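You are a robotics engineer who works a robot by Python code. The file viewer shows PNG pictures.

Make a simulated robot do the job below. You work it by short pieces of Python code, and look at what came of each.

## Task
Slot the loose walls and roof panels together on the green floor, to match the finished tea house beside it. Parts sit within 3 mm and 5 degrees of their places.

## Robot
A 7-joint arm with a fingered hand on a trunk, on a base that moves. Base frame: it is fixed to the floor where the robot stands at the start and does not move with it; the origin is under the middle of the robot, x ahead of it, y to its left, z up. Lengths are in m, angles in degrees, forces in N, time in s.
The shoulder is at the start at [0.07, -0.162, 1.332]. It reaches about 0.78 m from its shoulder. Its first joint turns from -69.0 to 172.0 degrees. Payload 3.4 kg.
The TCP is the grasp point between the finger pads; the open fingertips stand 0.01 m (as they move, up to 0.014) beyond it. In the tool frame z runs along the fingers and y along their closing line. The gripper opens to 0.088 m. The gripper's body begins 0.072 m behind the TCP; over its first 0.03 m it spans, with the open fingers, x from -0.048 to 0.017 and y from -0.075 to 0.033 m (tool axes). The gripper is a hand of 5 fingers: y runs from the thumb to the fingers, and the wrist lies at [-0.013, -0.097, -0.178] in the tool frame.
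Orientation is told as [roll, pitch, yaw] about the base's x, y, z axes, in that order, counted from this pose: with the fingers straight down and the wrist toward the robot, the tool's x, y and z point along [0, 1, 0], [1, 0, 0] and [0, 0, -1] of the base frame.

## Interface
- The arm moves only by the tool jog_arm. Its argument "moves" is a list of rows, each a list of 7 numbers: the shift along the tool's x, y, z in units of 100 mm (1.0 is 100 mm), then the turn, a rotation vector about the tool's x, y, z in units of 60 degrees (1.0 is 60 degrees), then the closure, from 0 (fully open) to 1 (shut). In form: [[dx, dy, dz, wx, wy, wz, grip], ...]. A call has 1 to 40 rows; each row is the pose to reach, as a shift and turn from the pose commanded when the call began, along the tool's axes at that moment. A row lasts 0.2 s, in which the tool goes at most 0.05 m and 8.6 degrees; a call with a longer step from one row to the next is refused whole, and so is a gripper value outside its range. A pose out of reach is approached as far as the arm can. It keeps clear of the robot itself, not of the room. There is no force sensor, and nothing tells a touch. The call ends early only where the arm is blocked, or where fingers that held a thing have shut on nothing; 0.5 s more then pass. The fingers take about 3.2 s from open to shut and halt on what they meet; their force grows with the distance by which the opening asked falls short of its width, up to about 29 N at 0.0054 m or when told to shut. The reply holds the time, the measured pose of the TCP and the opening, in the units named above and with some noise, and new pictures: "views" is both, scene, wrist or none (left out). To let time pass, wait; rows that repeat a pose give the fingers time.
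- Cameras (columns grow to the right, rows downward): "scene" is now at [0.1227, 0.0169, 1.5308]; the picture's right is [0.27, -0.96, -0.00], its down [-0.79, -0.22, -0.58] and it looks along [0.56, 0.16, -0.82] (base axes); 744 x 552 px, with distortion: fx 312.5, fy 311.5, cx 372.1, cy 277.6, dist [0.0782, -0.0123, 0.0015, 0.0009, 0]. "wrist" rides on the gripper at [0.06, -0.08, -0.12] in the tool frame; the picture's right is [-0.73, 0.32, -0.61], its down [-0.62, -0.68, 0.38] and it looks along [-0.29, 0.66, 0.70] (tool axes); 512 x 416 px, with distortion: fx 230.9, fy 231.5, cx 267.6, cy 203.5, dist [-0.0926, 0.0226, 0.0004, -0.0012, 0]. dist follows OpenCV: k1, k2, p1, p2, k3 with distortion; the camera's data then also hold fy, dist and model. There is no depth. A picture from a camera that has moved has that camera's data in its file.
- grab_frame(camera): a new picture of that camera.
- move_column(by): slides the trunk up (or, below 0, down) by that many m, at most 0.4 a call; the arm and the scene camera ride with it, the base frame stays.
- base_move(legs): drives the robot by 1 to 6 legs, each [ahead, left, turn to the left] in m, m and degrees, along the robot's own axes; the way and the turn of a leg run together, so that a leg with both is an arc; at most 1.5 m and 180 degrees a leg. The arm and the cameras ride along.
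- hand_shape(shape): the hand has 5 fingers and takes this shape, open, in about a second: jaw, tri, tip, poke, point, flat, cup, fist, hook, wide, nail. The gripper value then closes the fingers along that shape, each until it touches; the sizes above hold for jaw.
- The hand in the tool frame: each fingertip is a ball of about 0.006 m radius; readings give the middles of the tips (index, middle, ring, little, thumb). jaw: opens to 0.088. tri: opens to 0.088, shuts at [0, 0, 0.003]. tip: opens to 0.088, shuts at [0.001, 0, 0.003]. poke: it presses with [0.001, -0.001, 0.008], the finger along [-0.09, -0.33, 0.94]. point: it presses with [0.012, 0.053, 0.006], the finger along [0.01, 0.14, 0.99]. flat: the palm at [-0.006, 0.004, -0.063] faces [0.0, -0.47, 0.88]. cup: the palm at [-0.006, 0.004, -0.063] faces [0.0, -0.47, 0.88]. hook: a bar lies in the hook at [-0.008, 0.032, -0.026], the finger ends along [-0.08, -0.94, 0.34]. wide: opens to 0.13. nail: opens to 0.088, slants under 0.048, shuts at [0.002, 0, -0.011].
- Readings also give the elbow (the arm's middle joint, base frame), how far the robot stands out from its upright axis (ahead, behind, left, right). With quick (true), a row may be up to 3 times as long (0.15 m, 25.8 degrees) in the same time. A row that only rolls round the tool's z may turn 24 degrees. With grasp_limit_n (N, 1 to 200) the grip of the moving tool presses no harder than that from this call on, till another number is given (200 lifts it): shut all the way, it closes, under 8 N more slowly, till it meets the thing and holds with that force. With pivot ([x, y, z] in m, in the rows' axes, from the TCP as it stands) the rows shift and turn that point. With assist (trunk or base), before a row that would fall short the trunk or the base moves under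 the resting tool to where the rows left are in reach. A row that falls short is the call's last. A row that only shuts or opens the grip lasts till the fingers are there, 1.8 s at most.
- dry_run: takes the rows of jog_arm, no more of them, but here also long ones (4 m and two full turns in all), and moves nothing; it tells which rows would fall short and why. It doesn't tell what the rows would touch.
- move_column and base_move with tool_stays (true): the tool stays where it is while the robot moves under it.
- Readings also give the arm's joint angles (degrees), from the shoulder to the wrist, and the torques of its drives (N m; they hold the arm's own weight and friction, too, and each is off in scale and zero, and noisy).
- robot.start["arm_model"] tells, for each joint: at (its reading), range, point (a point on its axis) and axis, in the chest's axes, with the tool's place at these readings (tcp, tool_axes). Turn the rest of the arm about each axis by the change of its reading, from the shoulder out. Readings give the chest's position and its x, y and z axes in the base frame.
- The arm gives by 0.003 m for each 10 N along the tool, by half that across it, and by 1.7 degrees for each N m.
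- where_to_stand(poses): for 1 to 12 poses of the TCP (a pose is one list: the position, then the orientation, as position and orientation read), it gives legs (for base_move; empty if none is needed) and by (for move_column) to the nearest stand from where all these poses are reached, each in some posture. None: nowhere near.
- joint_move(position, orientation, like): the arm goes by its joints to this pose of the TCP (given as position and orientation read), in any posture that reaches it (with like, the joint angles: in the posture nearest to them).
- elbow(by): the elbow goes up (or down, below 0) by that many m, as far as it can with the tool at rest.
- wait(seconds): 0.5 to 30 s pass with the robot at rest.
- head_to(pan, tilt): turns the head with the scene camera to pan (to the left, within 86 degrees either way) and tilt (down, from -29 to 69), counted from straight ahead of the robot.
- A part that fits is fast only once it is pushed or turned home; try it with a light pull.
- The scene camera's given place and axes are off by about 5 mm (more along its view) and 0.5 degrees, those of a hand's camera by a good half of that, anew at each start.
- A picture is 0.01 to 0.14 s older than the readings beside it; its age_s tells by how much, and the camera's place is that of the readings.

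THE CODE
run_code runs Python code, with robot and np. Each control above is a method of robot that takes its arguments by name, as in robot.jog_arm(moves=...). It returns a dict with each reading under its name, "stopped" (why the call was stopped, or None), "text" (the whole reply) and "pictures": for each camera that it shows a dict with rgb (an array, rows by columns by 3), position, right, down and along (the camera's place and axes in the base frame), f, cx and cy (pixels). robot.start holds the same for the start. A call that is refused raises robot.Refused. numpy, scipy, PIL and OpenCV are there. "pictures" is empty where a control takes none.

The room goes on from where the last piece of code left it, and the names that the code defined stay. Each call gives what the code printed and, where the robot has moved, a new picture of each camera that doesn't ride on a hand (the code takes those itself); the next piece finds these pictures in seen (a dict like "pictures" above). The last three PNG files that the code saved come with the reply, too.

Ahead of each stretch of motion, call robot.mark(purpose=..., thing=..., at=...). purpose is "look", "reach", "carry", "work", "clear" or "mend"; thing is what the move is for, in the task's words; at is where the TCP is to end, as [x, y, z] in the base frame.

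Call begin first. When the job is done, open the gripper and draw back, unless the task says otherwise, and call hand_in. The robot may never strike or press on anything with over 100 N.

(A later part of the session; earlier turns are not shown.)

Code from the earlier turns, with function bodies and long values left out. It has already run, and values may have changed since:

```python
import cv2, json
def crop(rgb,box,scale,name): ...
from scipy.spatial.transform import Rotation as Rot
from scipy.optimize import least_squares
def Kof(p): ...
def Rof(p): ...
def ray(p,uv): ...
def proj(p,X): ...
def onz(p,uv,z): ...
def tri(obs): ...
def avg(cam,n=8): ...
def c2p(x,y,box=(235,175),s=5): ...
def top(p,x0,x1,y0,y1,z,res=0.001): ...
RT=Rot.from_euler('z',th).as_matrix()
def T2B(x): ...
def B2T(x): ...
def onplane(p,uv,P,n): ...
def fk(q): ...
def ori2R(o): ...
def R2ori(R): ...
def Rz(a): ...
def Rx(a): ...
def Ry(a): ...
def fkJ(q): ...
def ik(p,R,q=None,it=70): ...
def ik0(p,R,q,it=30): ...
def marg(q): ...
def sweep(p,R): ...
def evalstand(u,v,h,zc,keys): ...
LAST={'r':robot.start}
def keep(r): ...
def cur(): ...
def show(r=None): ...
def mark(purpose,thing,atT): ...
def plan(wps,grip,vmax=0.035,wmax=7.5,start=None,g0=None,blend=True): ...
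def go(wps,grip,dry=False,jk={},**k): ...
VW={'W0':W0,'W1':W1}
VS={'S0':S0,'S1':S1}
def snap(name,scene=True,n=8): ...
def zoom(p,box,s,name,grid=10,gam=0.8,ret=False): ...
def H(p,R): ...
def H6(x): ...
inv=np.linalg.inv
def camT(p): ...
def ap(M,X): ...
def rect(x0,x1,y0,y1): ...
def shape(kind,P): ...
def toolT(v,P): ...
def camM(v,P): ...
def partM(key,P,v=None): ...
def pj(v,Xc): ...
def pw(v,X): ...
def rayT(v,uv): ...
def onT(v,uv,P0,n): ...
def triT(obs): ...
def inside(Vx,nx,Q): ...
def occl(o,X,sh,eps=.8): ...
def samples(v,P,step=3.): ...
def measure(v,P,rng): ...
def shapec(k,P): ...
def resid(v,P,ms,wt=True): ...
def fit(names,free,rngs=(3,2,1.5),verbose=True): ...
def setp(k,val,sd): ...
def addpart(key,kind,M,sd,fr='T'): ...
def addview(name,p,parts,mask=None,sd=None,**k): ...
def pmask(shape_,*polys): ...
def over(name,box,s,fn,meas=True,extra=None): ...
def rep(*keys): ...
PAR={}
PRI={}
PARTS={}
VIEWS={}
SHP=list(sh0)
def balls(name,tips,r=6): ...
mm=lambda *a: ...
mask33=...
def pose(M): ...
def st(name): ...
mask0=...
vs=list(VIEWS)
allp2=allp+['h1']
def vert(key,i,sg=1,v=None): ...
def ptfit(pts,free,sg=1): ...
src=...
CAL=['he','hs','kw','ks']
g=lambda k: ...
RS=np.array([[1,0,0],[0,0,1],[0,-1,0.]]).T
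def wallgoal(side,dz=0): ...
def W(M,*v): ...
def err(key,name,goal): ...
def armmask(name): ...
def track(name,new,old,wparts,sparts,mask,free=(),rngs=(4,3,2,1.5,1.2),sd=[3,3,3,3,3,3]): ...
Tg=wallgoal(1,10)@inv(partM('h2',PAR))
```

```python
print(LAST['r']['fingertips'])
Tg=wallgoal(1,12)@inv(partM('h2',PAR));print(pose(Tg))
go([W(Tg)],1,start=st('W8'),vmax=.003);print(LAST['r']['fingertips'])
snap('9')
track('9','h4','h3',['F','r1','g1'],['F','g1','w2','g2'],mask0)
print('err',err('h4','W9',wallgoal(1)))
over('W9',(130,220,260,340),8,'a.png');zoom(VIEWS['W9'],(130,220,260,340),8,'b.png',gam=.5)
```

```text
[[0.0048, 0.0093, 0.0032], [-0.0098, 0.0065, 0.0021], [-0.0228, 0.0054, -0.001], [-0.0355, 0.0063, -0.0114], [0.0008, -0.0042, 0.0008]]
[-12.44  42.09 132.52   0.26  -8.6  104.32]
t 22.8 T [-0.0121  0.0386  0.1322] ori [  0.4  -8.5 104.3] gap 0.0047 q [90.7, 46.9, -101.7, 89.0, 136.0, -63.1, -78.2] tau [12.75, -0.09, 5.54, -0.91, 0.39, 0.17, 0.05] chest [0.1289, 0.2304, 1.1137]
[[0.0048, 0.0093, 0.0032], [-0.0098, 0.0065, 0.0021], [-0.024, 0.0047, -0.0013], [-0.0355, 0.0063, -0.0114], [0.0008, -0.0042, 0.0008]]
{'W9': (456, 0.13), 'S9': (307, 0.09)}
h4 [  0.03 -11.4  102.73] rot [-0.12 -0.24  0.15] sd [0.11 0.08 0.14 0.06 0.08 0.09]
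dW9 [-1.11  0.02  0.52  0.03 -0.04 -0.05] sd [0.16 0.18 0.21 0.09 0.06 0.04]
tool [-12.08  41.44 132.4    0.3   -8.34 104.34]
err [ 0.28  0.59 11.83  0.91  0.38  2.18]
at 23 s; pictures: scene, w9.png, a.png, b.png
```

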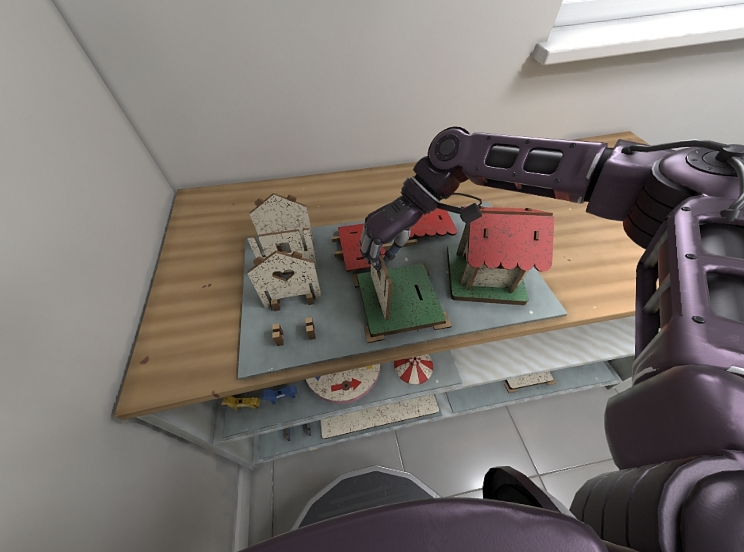

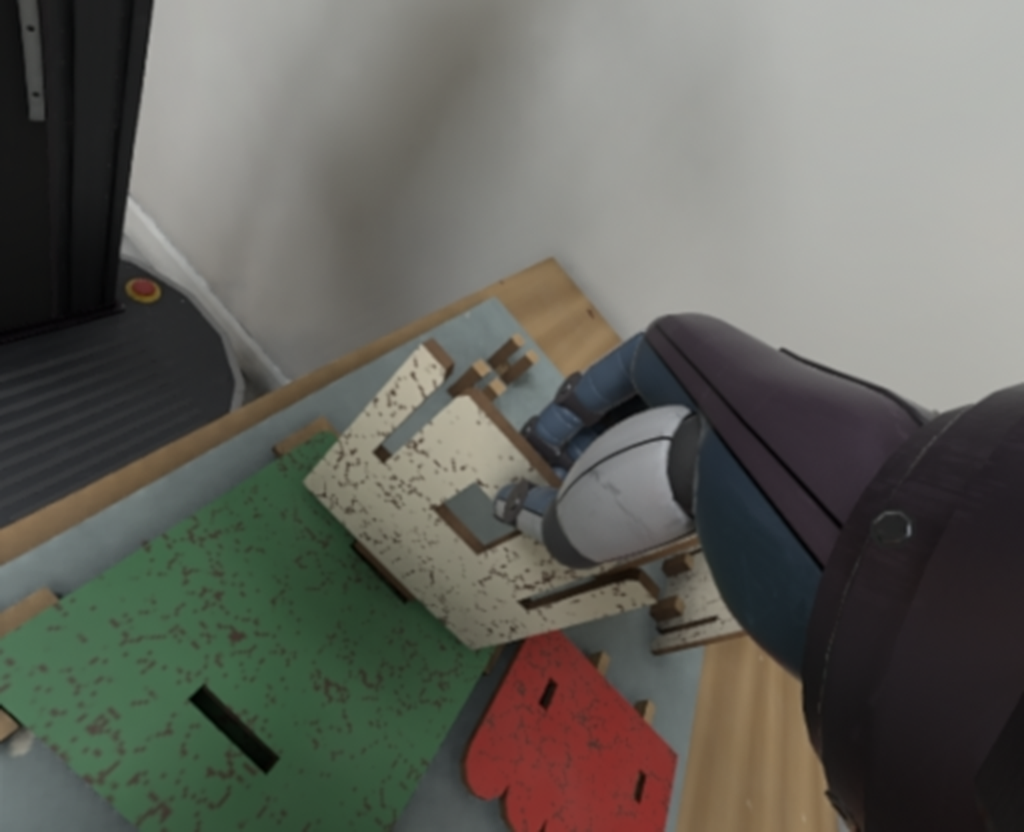

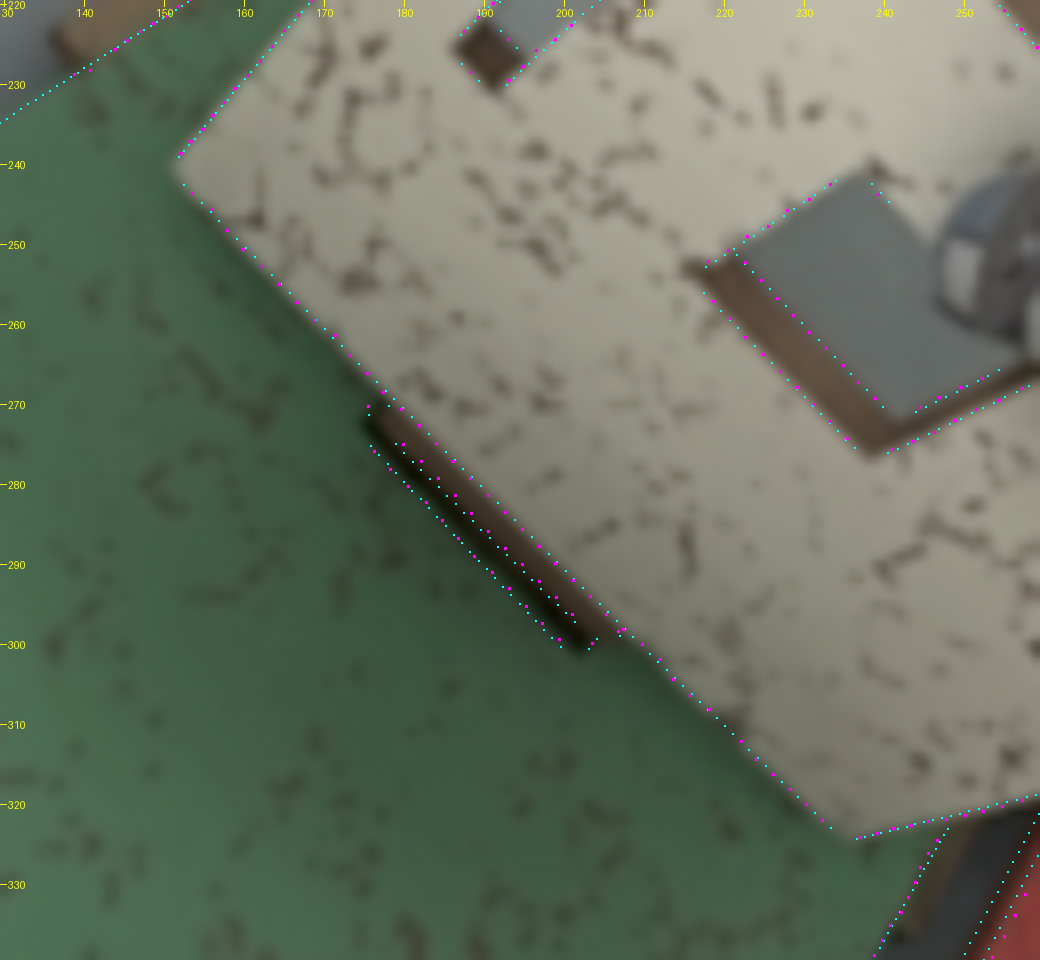

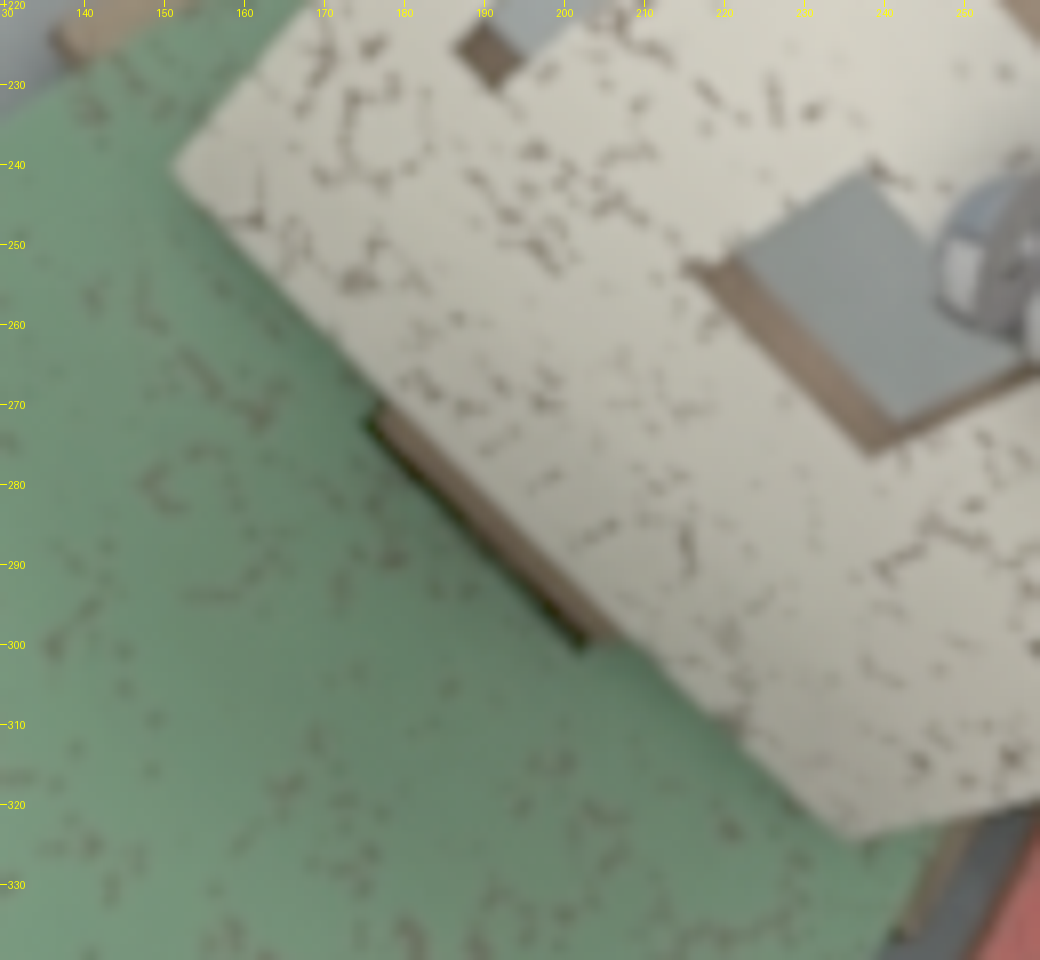

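```python
def rowsM(Ms,grip,name):
    M0=toolT(VIEWS[name],PAR) if isinstance(name,str) else name;out=[]
    for M in Ms:
        D=inv(M0)@M;out.append([float(x) for x in np.r_[D[:3,3]/100,Rot.from_matrix(D[:3,:3]).as_rotvec(degrees=True)/60,grip]])
    return out
Hi=inv(partM('h4',PAR))
mark('work','first side wall',(wallgoal(1,0)@Hi)[:3,3]/1000)
keep(robot.jog_arm(moves=rowsM([wallgoal(1,d)@Hi for d in(11.5,10.5,9,7.5,6)],1,'W9')));show();print(LAST['r']['fingertips'])
snap('10')
track('10','h5','h4',['F','r1','g1'],['F','g1','w2','g2'],mask0)
print('err',err('h5','W10',wallgoal(1)))
over('W10',(130,220,260,340),8,'a.png');zoom(VIEWS['W10'],(130,220,260,340),8,'b.png',gam=.5)
```

```text
t 24.0 T [-0.0124  0.0405  0.1274] ori [  0.3  -7.5 102.2] gap 0.0046 q [90.8, 47.3, -102.4, 90.6, 134.3, -60.6, -75.5] tau [12.19, -1.01, 5.66, -1.13, 0.35, 0.23, -0.05] chest [0.1289, 0.2305, 1.1137]
[[0.0048, 0.0093, 0.0032], [-0.0097, 0.0073, 0.0025], [-0.0215, 0.0051, -0.0008], [-0.0355, 0.0063, -0.0114], [0.0008, -0.0042, 0.0008]]
{'W10': (430, 0.13), 'S10': (294, 0.09)}
h5 [  0.58 -11.31 102.88] rot [-0.01  0.13  0.34] sd [0.11 0.08 0.14 0.06 0.08 0.09]
dW10 [ 0.25  1.28  0.26 -0.05  0.06 -0.04] sd [0.16 0.18 0.23 0.1  0.07 0.04]
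tool [-12.68  42.6  127.32   0.38  -7.4  102.26]
err [-0.54  0.08  6.57 -0.05  0.41 -0.2 ]
at 24 s; pictures: scene, w10.png, a.png, b.png
```

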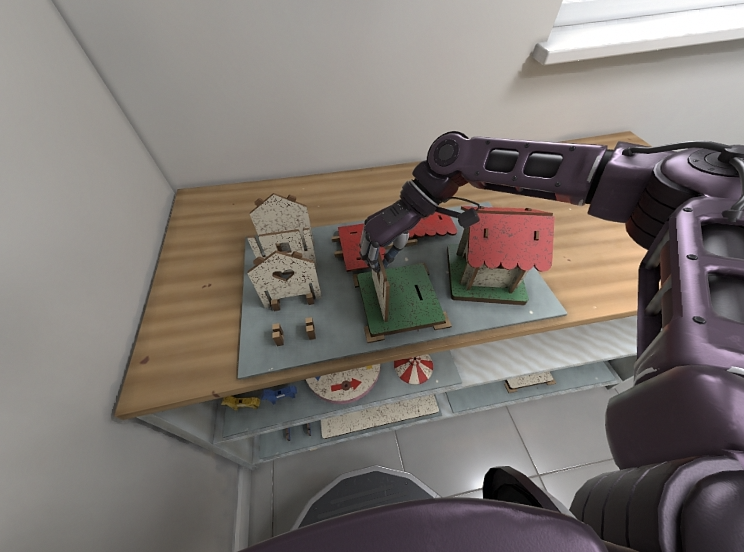

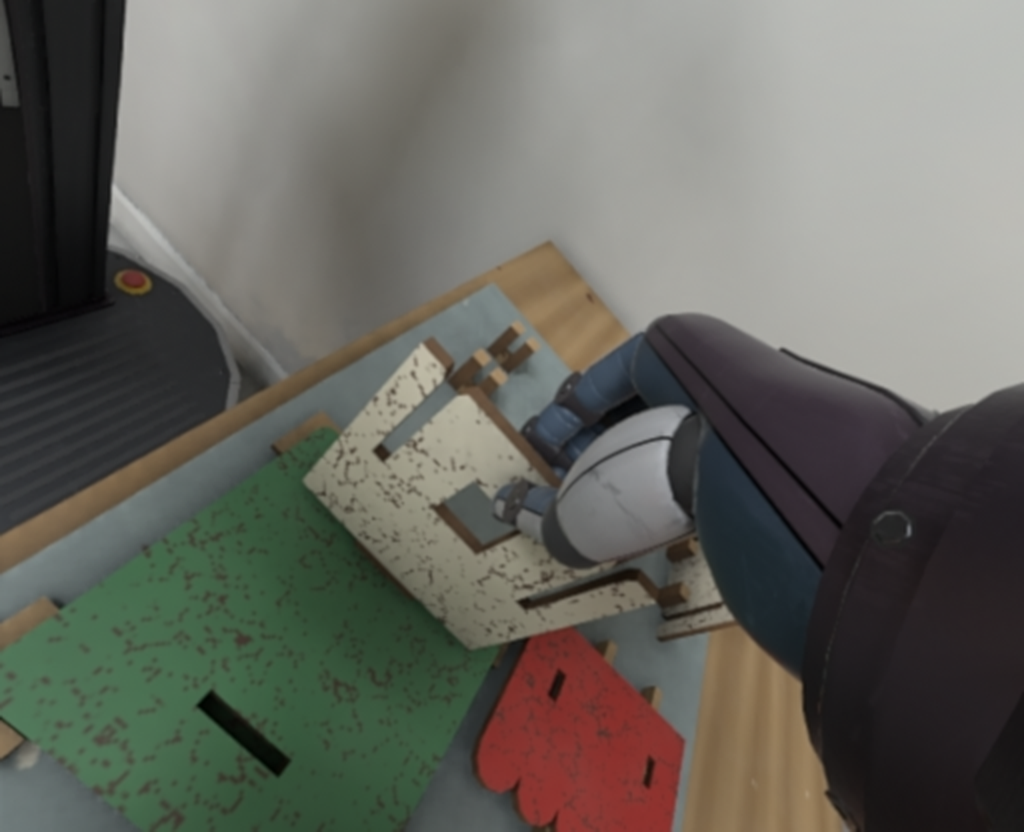

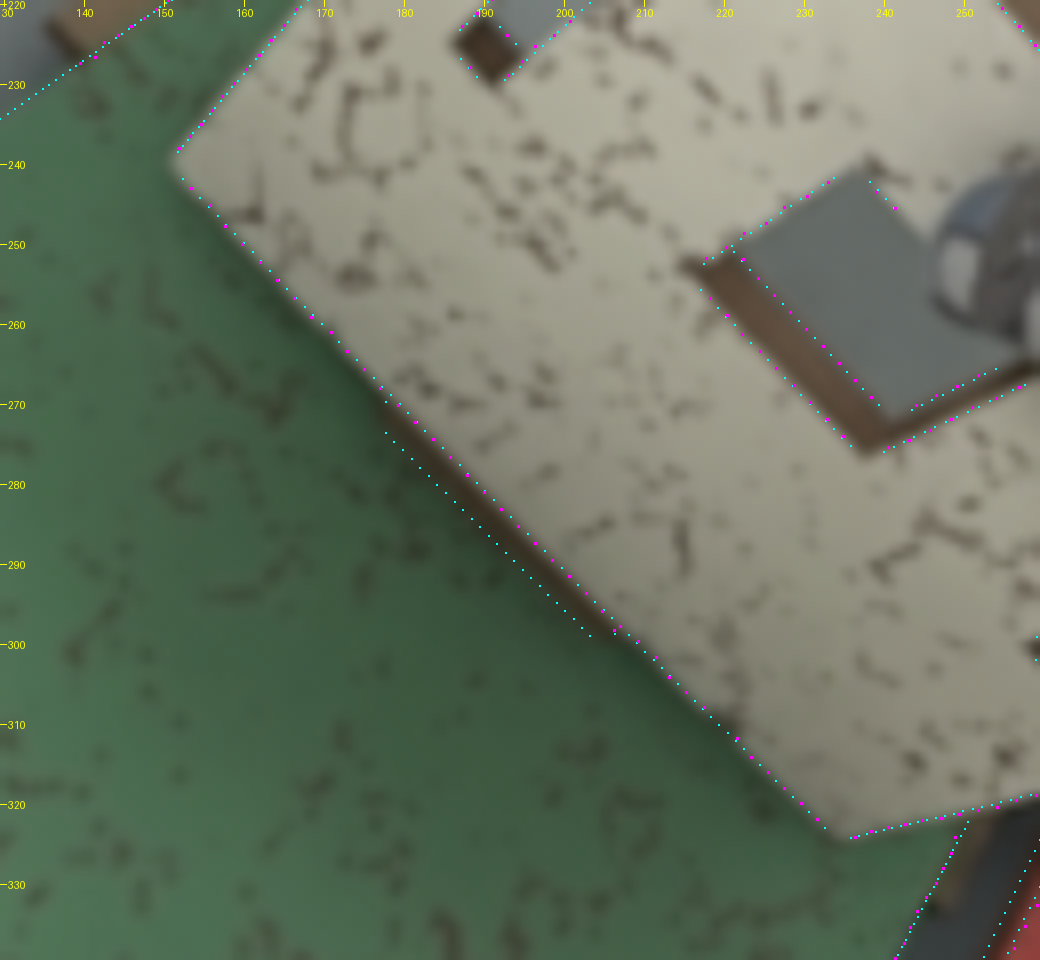

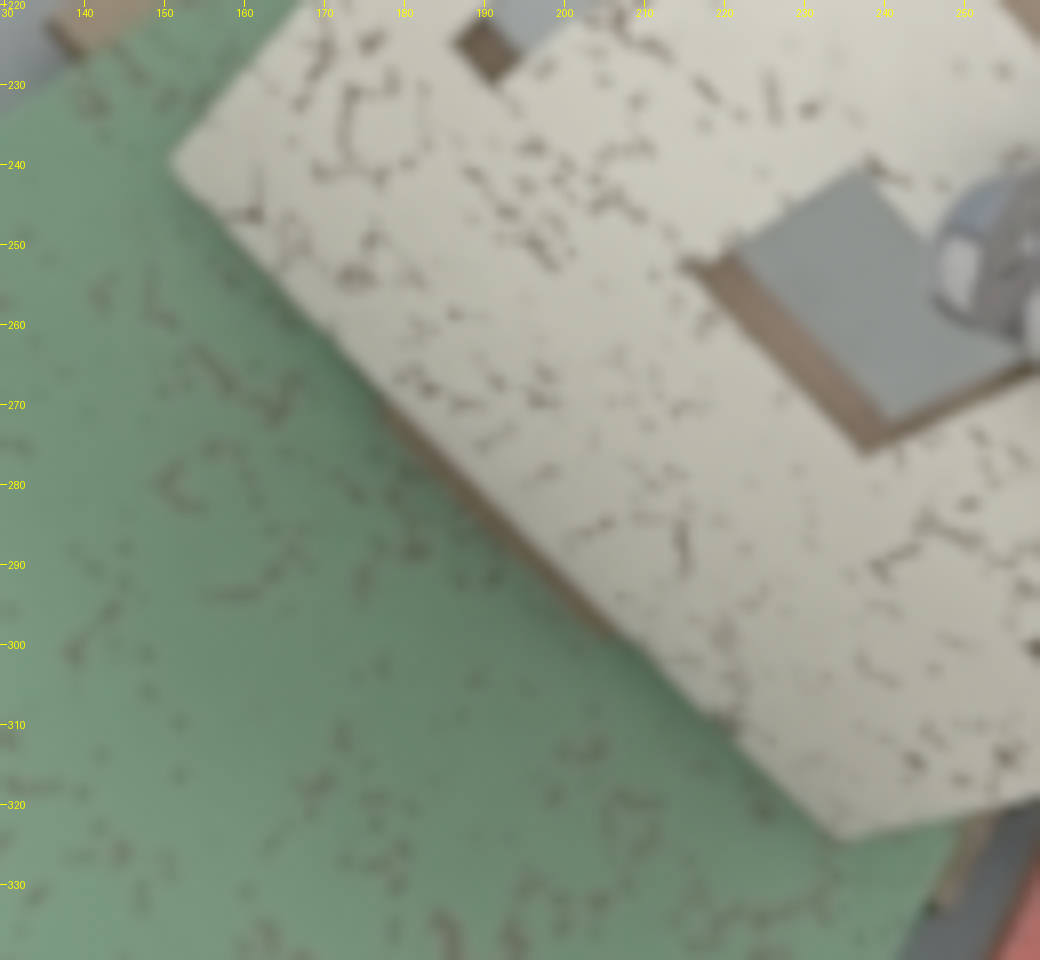

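```python
def shift(name,ds,grip):
    M=toolT(VIEWS[name],PAR);return rowsM([H(d,np.eye(3))@M for d in ds],grip,name)
keep(robot.jog_arm(moves=shift('W10',[[0,0,-d] for d in(2,4,6,8,9.5)],1)));show();print(LAST['r']['fingertips'])
snap('11')
track('11','h6','h5',['F','r1','g1'],['F','g1','w2','g2'],mask0)
print('err',err('h6','W11',wallgoal(1)))
over('W11',(130,220,260,340),8,'a.png');zoom(VIEWS['S11'],(350,240,430,340),10,'b.png',gam=.6)
```

```text
t 25.1 T [-0.0119  0.0416  0.1201] ori [  0.3  -7.5 102.2] gap 0.0047 q [91.2, 46.9, -104.2, 90.4, 135.3, -59.4, -76.8] tau [9.54, -0.49, 3.89, -0.97, -0.24, 0.14, -0.06] chest [0.1282, 0.2303, 1.1117]
[[0.0048, 0.0093, 0.0032], [-0.0097, 0.0073, 0.0025], [-0.0215, 0.0051, -0.0008], [-0.0355, 0.0063, -0.0114], [0.0017, -0.0036, 0.0015]]
{'W11': (450, 0.13), 'S11': (295, 0.08)}
h6 [  0.16 -11.69 102.39] rot [ 0.23 -0.24  0.01] sd [0.11 0.08 0.14 0.07 0.08 0.09]
dW11 [ 0.    0.22  0.11  0.02 -0.   -0.06] sd [0.15 0.17 0.21 0.1  0.06 0.04]
tool [-13.01  43.5  120.3    0.28  -7.4  102.3 ]
err [-0.19  0.69 -0.01 -0.2   0.03 -0.22]
at 25 s; pictures: scene, w11.png, a.png, b.png
```

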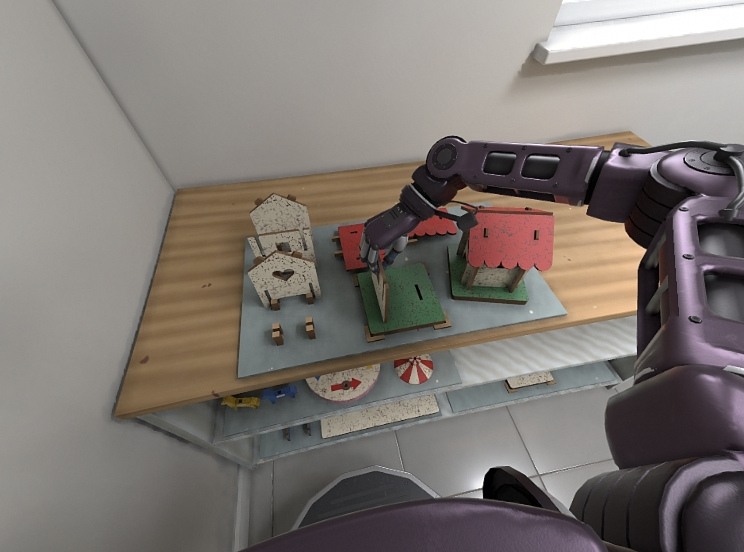

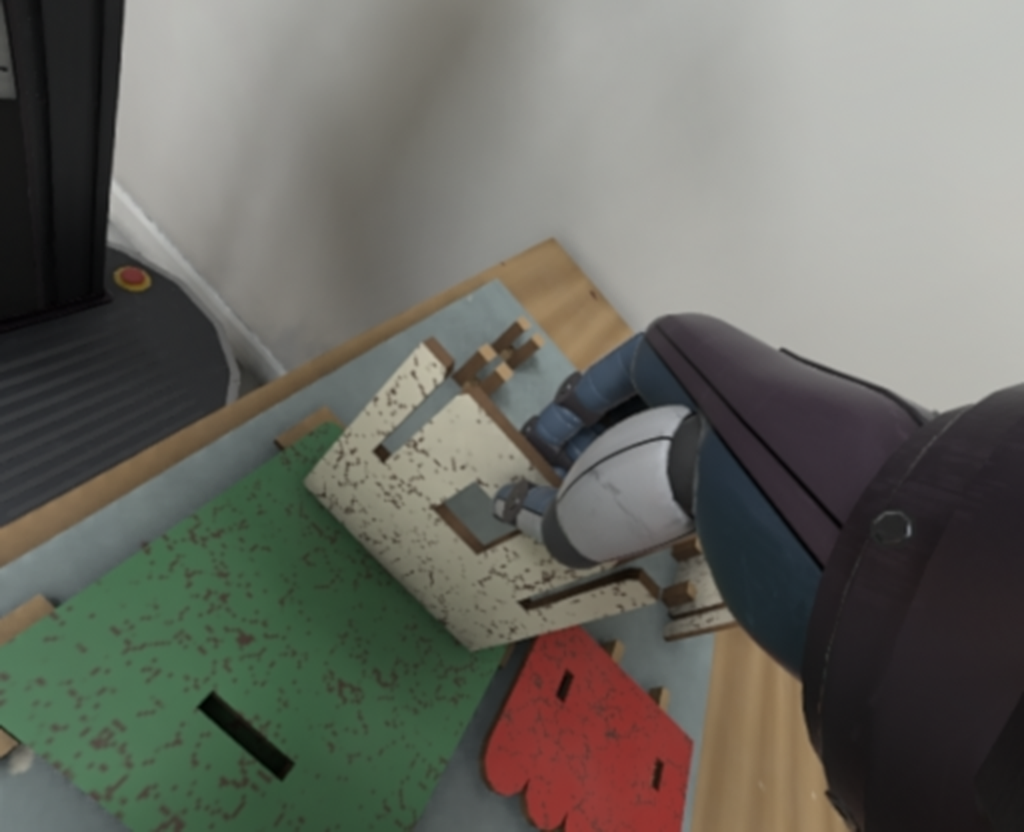

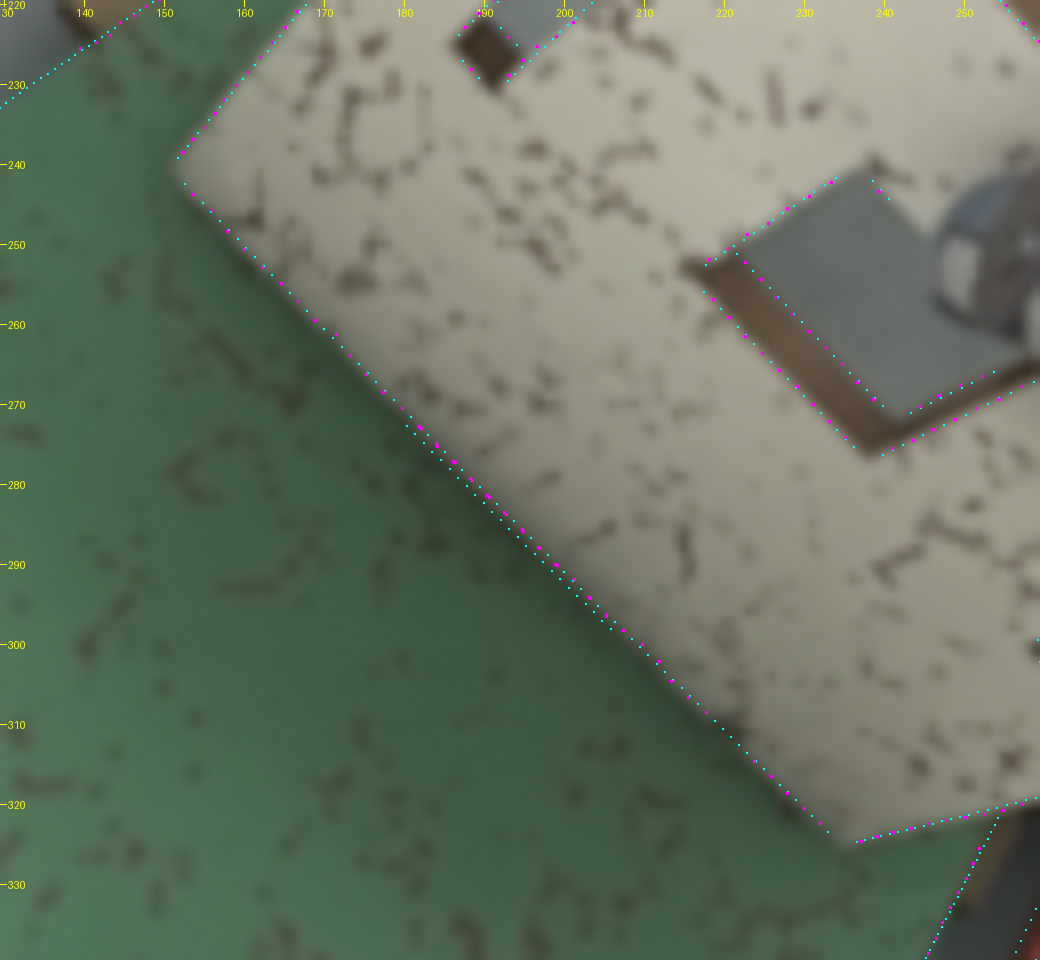

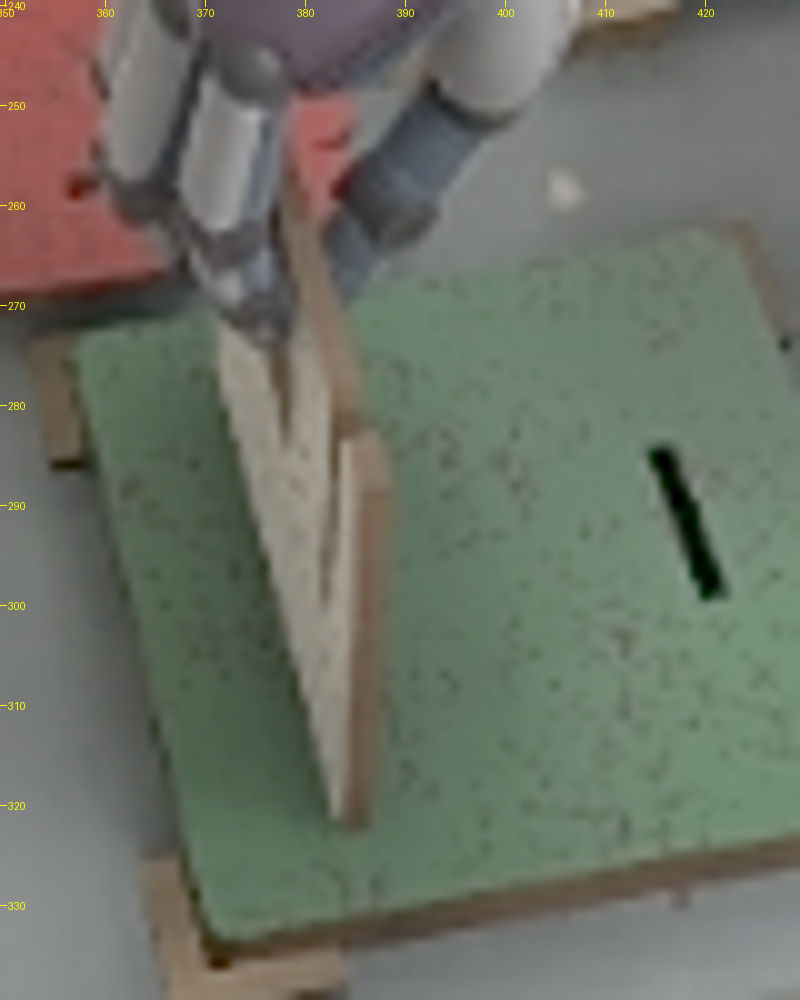

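```python
keep(robot.jog_arm(moves=shift('W11',[[0,0,d] for d in(2.5,4.5)],1)));show();print(LAST['r']['fingertips'])
snap('12')
addpart('F12','floor',partM('F',PAR),[1,1,2,1,1,.5])
track('12','h7','h6',['F12','r1','g1'],['F12','g1','w2','g2'],mask0,free=['F12'])
print('err',err('h7','W12',wallgoal(1)));rep('F')
```

```text
t 25.9 T [-0.0126  0.0411  0.1229] ori [  0.4  -7.5 102.4] gap 0.0046 q [91.3, 47.0, -104.1, 90.6, 135.2, -59.6, -76.5] tau [12.89, -0.16, 5.45, -0.93, 0.4, 0.13, 0.05] chest [0.1292, 0.2308, 1.1128]
[[0.0048, 0.0093, 0.0032], [-0.0097, 0.0073, 0.0025], [-0.0215, 0.0051, -0.0008], [-0.0355, 0.0063, -0.0114], [0.001, -0.0038, 0.0006]]
{'W12': (430, 0.12), 'S12': (296, 0.09)}
h7 [  0.2  -11.09 102.79] rot [-0.41  0.03 -0.07] sd [0.11 0.09 0.15 0.07 0.08 0.1 ]
F12 [-14.1    2.7    9.87] rot [-0.01  0.17  0.04] sd [0.28 0.21 0.45 0.33 0.28 0.12]
dW12 [-0.37 -0.61  0.29  0.09 -0.03  0.06] sd [0.28 0.24 0.37 0.1  0.08 0.08]
tool [-13.2   43.02 121.4    0.38  -7.4  102.32]
err [-0.74  0.79  0.76  0.18  0.25 -0.11]
F [-13.99   2.52  10.1 ] rot [-0.01 -0.01 -0.26] sd [0.4  0.37 2.34 0.05 0.05 0.12]
at 26 s; pictures: scene, w12.png
```

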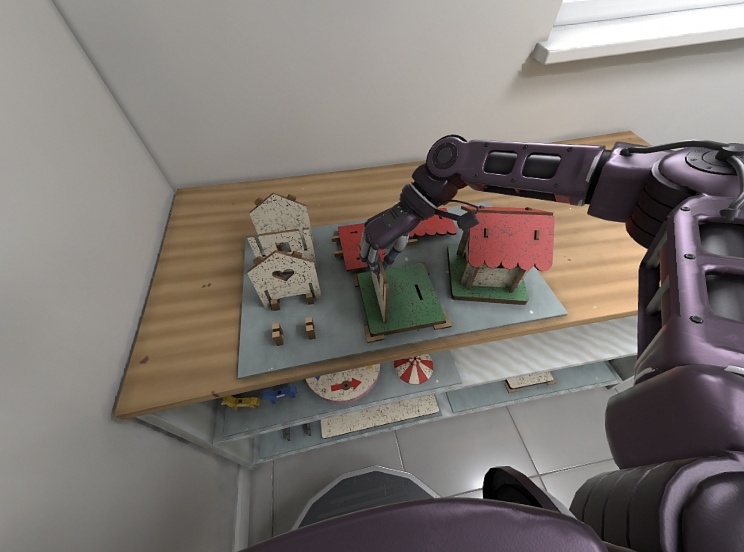

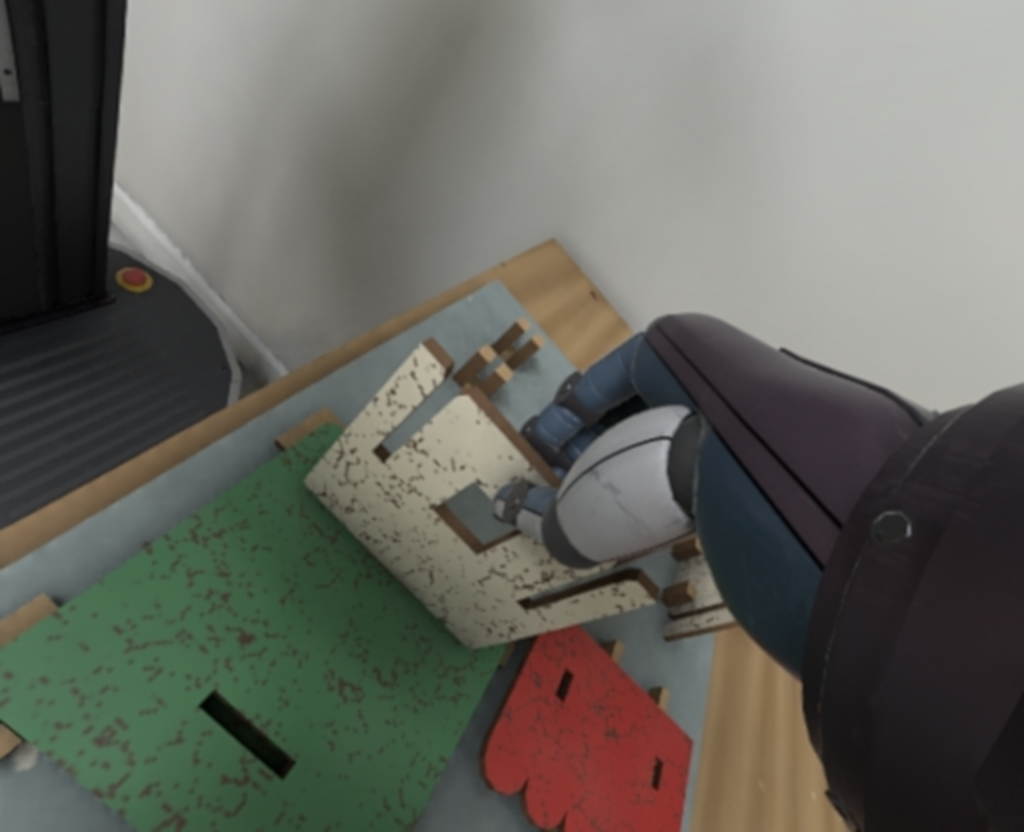

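```python
keep(robot.jog_arm(moves=shift('W12',[[.2,-.3,-d] for d in(3,5.5,8,8)],1)));show();print(LAST['r']['fingertips'])
snap('13')
track('13','h8','h7',['F','r1','g1'],['F','g1','w2','g2'],mask0)
print('err',err('h8','W13',wallgoal(1)))
def force(r,r0):
    q=np.array(r['joint angles']);p,R,J,_=fkJ(q);dt=np.array(r['joint torques'])-np.array(r0['joint torques']);w=1/np.array([.5,.5,.3,.3,.1,.08,.05])
    return (RT.T@np.array(r['chest axes']).T@np.linalg.lstsq(J[:3].T*w[:,None],dt*w,rcond=None)[0]).round(1)
for n in('8','9','10','11','12','13'):print(n,force(VW['W'+n]['rd'],VW['W7']['rd']))
```

```text
t 26.9 T [-0.0124  0.0415  0.1189] ori [  0.2  -7.7 102.2] gap 0.0048 q [90.7, 46.9, -103.8, 90.1, 135.1, -59.5, -77.0] tau [7.7, -0.19, 2.3, -1.99, -0.75, 0.12, -0.18] chest [0.1276, 0.2302, 1.1113]
[[0.0048, 0.0093, 0.0032], [-0.0097, 0.0073, 0.0025], [-0.0215, 0.0051, -0.0008], [-0.0355, 0.0063, -0.0114], [0.0014, -0.0038, 0.0007]]
{'W13': (442, 0.13), 'S13': (299, 0.08)}
h8 [  0.44 -11.56 101.92] rot [0.36 0.07 0.03] sd [0.11 0.08 0.14 0.07 0.08 0.09]
dW13 [ 0.27  0.61 -0.    0.02 -0.   -0.  ] sd [0.15 0.17 0.22 0.1  0.06 0.04]
tool [-12.94  43.17 119.75   0.13  -7.54 102.32]
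err [-0.2   0.66 -0.08 -0.    0.03 -0.17]
8 [ 0.2 -0.4 -0.3]
9 [ 0.  -0.7  0.2]
10 [ 0.4  0.1 -0.8]
11 [ 0.2  0.2 -6.5]
12 [-0.1 -0.8  0.3]
13 [  1.1  -0.7 -10.8]
at 27 s; pictures: scene, w13.png
```

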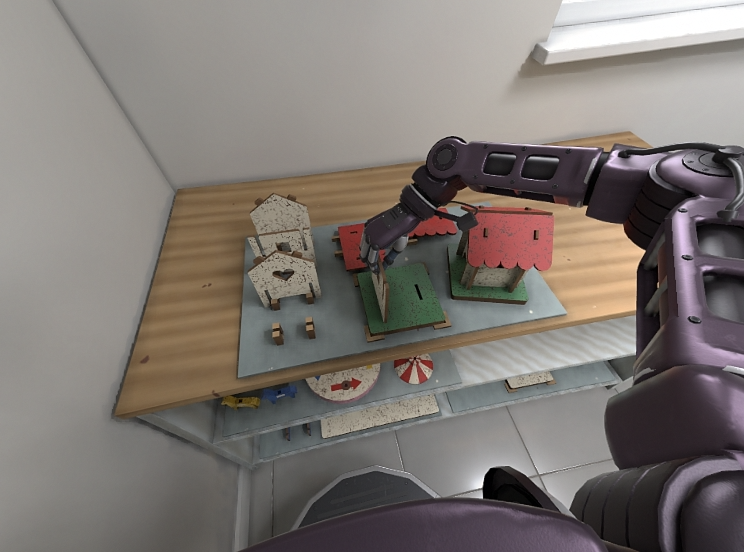

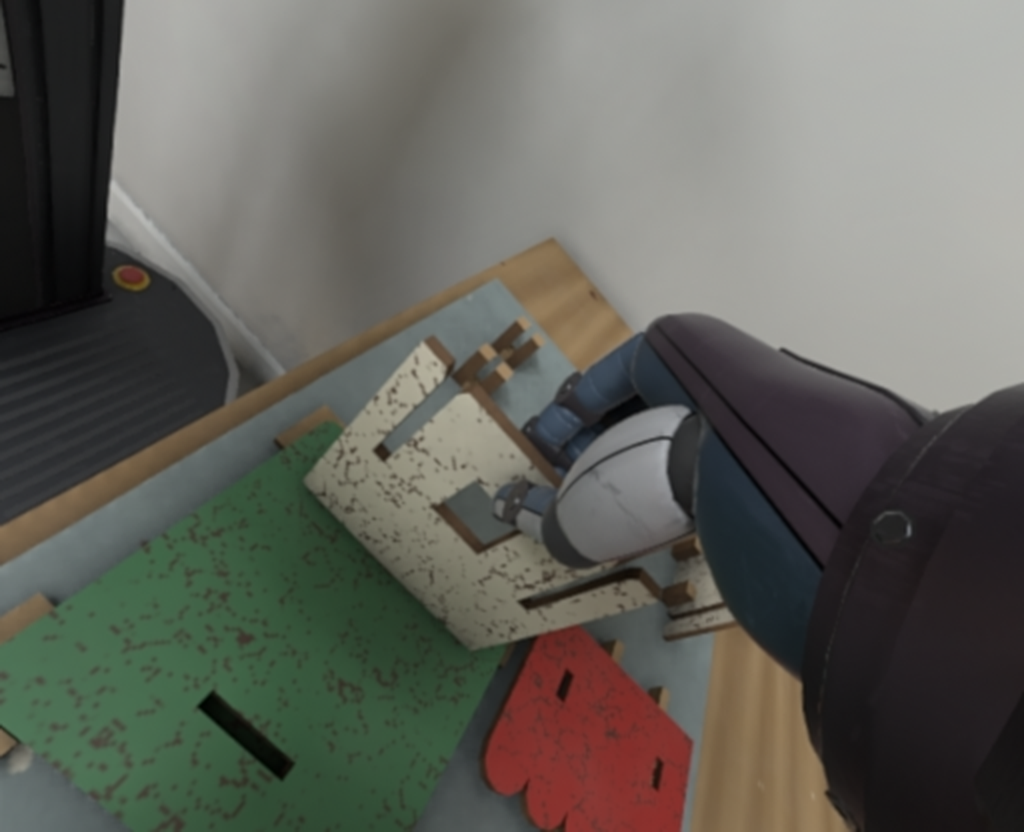

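```python
r=keep(robot.jog_arm(moves=shift('W13',[[0,0,-d] for d in(3,5.5)],1)));show();print(force(r,VW['W7']['rd']))
r=keep(robot.jog_arm(moves=shift('W13',[[0,0,d] for d in(6,12,14.5)],1)));show();print(force(r,VW['W7']['rd']))
snap('14')
addpart('F14','floor',partM('F',PAR),[1,1,2,1,1,.5])
track('14','h9','h8',['F14','r1','g1'],['F14','g1','w2','g2'],mask0,free=['F14'])
print('err',err('h9','W14',wallgoal(1)))
```

```text
t 27.8 T [-0.0121  0.0412  0.1178] ori [ -0.1  -7.7 102.1] gap 0.0051 q [90.3, 47.0, -103.5, 90.0, 135.0, -59.2, -77.3] tau [4.21, -1.31, -0.89, -0.67, -1.14, -0.6, -0.12] chest [0.1275, 0.2304, 1.1113]
[ -2.7   0.7 -18.7]
t 28.9 T [-0.0124  0.0408  0.1231] ori [  0.4  -7.7 102.3] gap 0.0046 q [90.8, 47.1, -103.1, 90.2, 134.9, -60.2, -76.4] tau [12.48, -0.82, 5.6, -1.44, 0.37, 0.11, -0.01] chest [0.1292, 0.2311, 1.1128]
[ 0.1 -0.9  0. ]
{'W14': (420, 0.13), 'S14': (293, 0.09)}
h9 [  0.9  -11.4  100.88] rot [ 0.8  -0.6   0.68] sd [0.11 0.08 0.14 0.07 0.08 0.1 ]
F14 [-13.8    2.62   9.31] rot [-0.03  0.14  0.03] sd [0.29 0.21 0.45 0.33 0.28 0.12]
dW14 [-0.06 -0.52  0.18  0.07 -0.02  0.05] sd [0.28 0.24 0.37 0.1  0.08 0.08]
tool [-12.13  42.84 122.65   0.34  -7.65 102.34]
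err [-0.24  0.36  3.89 -0.62 -0.41 -0.87]
at 29 s; pictures: scene, w14.png
```

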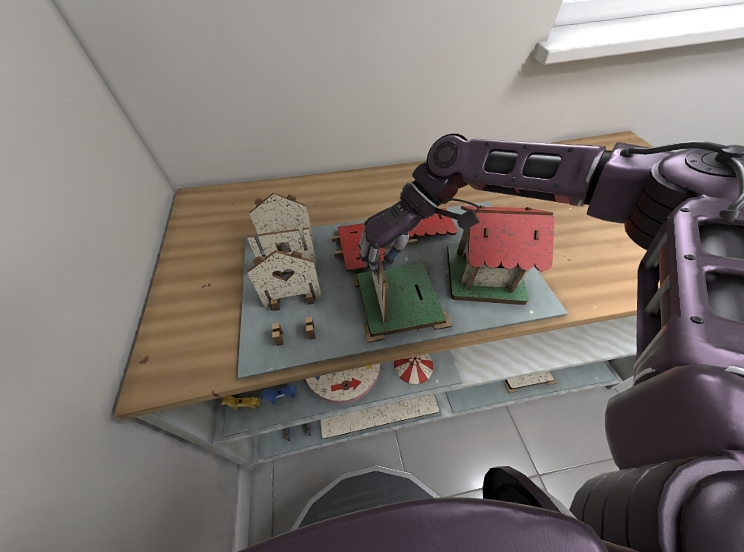

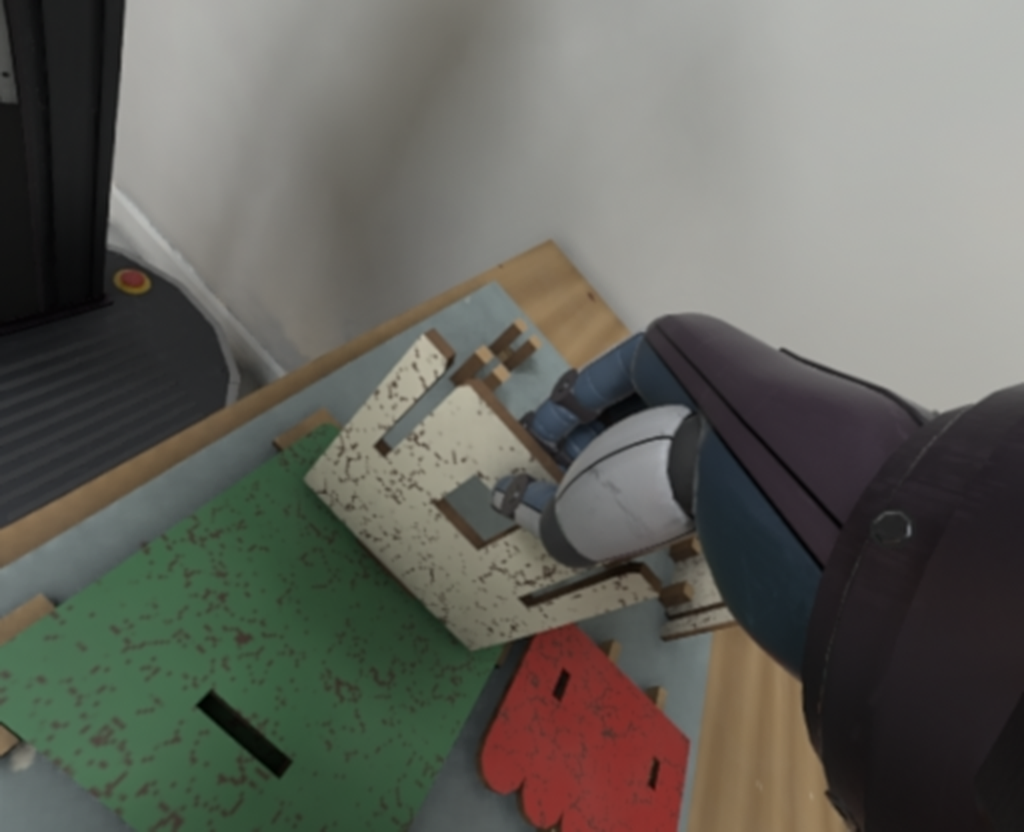

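```python
Hi=inv(partM('h9',PAR))
Ms=[wallgoal(1,d)@H([0,0,-.3],np.eye(3))@Hi for d in(1.5,-1.5)]
r=keep(robot.jog_arm(moves=rowsM(Ms,1,'W14')));show();print(force(r,VW['W7']['rd']))
mark('clear','first side wall',mm(-12,43,160))
M=Ms[-1]
rows=rowsM([M],.8,M)+rowsM([H([0,0,3],np.eye(3))@M],.72,M)+rowsM([H([0,0,d],np.eye(3))@M for d in(15,35)],.62,M)
r=keep(robot.jog_arm(moves=rows));show()
snap('15')
addpart('wL','wall',wallgoal(1),[1,1,.5,5,.5,2])
track('15',None,None,['F','wL','r1','g1'],['F','wL','g1','w2','g2'],mask33,free=['wL'])
print('err',err('wL','W15',wallgoal(1)))
over('W15',(10,120,360,416),3,'a.png')
```

```text
t 29.5 T [-0.0104  0.0407  0.1182] ori [  0.6  -8.5 103.2] gap 0.0049 q [89.5, 46.7, -102.4, 88.5, 135.9, -61.6, -78.6] tau [11.14, -0.57, 4.8, -0.68, 0.05, 0.2, 0.05] chest [0.129, 0.231, 1.1129]
[-0.   0.2 -3.3]
t 31.5 T [-0.0121  0.0395  0.1524] ori [  0.6  -8.4 103.2] gap 0.0331 q [93.5, 47.4, -102.1, 89.9, 137.0, -63.7, -75.8] tau [12.02, -1.47, 5.6, -1.36, 0.42, 0.16, -0.05] chest [0.1295, 0.2299, 1.1143]
{'W15': (412, 0.13), 'S15': (310, 0.09)}
wL [-14.34  44.15  17.07] rot [ 0.03 -0.14  0.  ] sd [0.17 0.12 0.25 0.1  0.13 0.12]
dW15 [-0.97 -0.79 -0.66  0.15 -0.06  0.  ] sd [0.18 0.21 0.21 0.09 0.06 0.04]
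tool [-12.45  41.11 152.17   0.54  -8.28 103.32]
err [-0.53 -0.09 -0.21  0.03 -0.14  0.  ]
at 31 s; pictures: scene, w15.png, a.png
```

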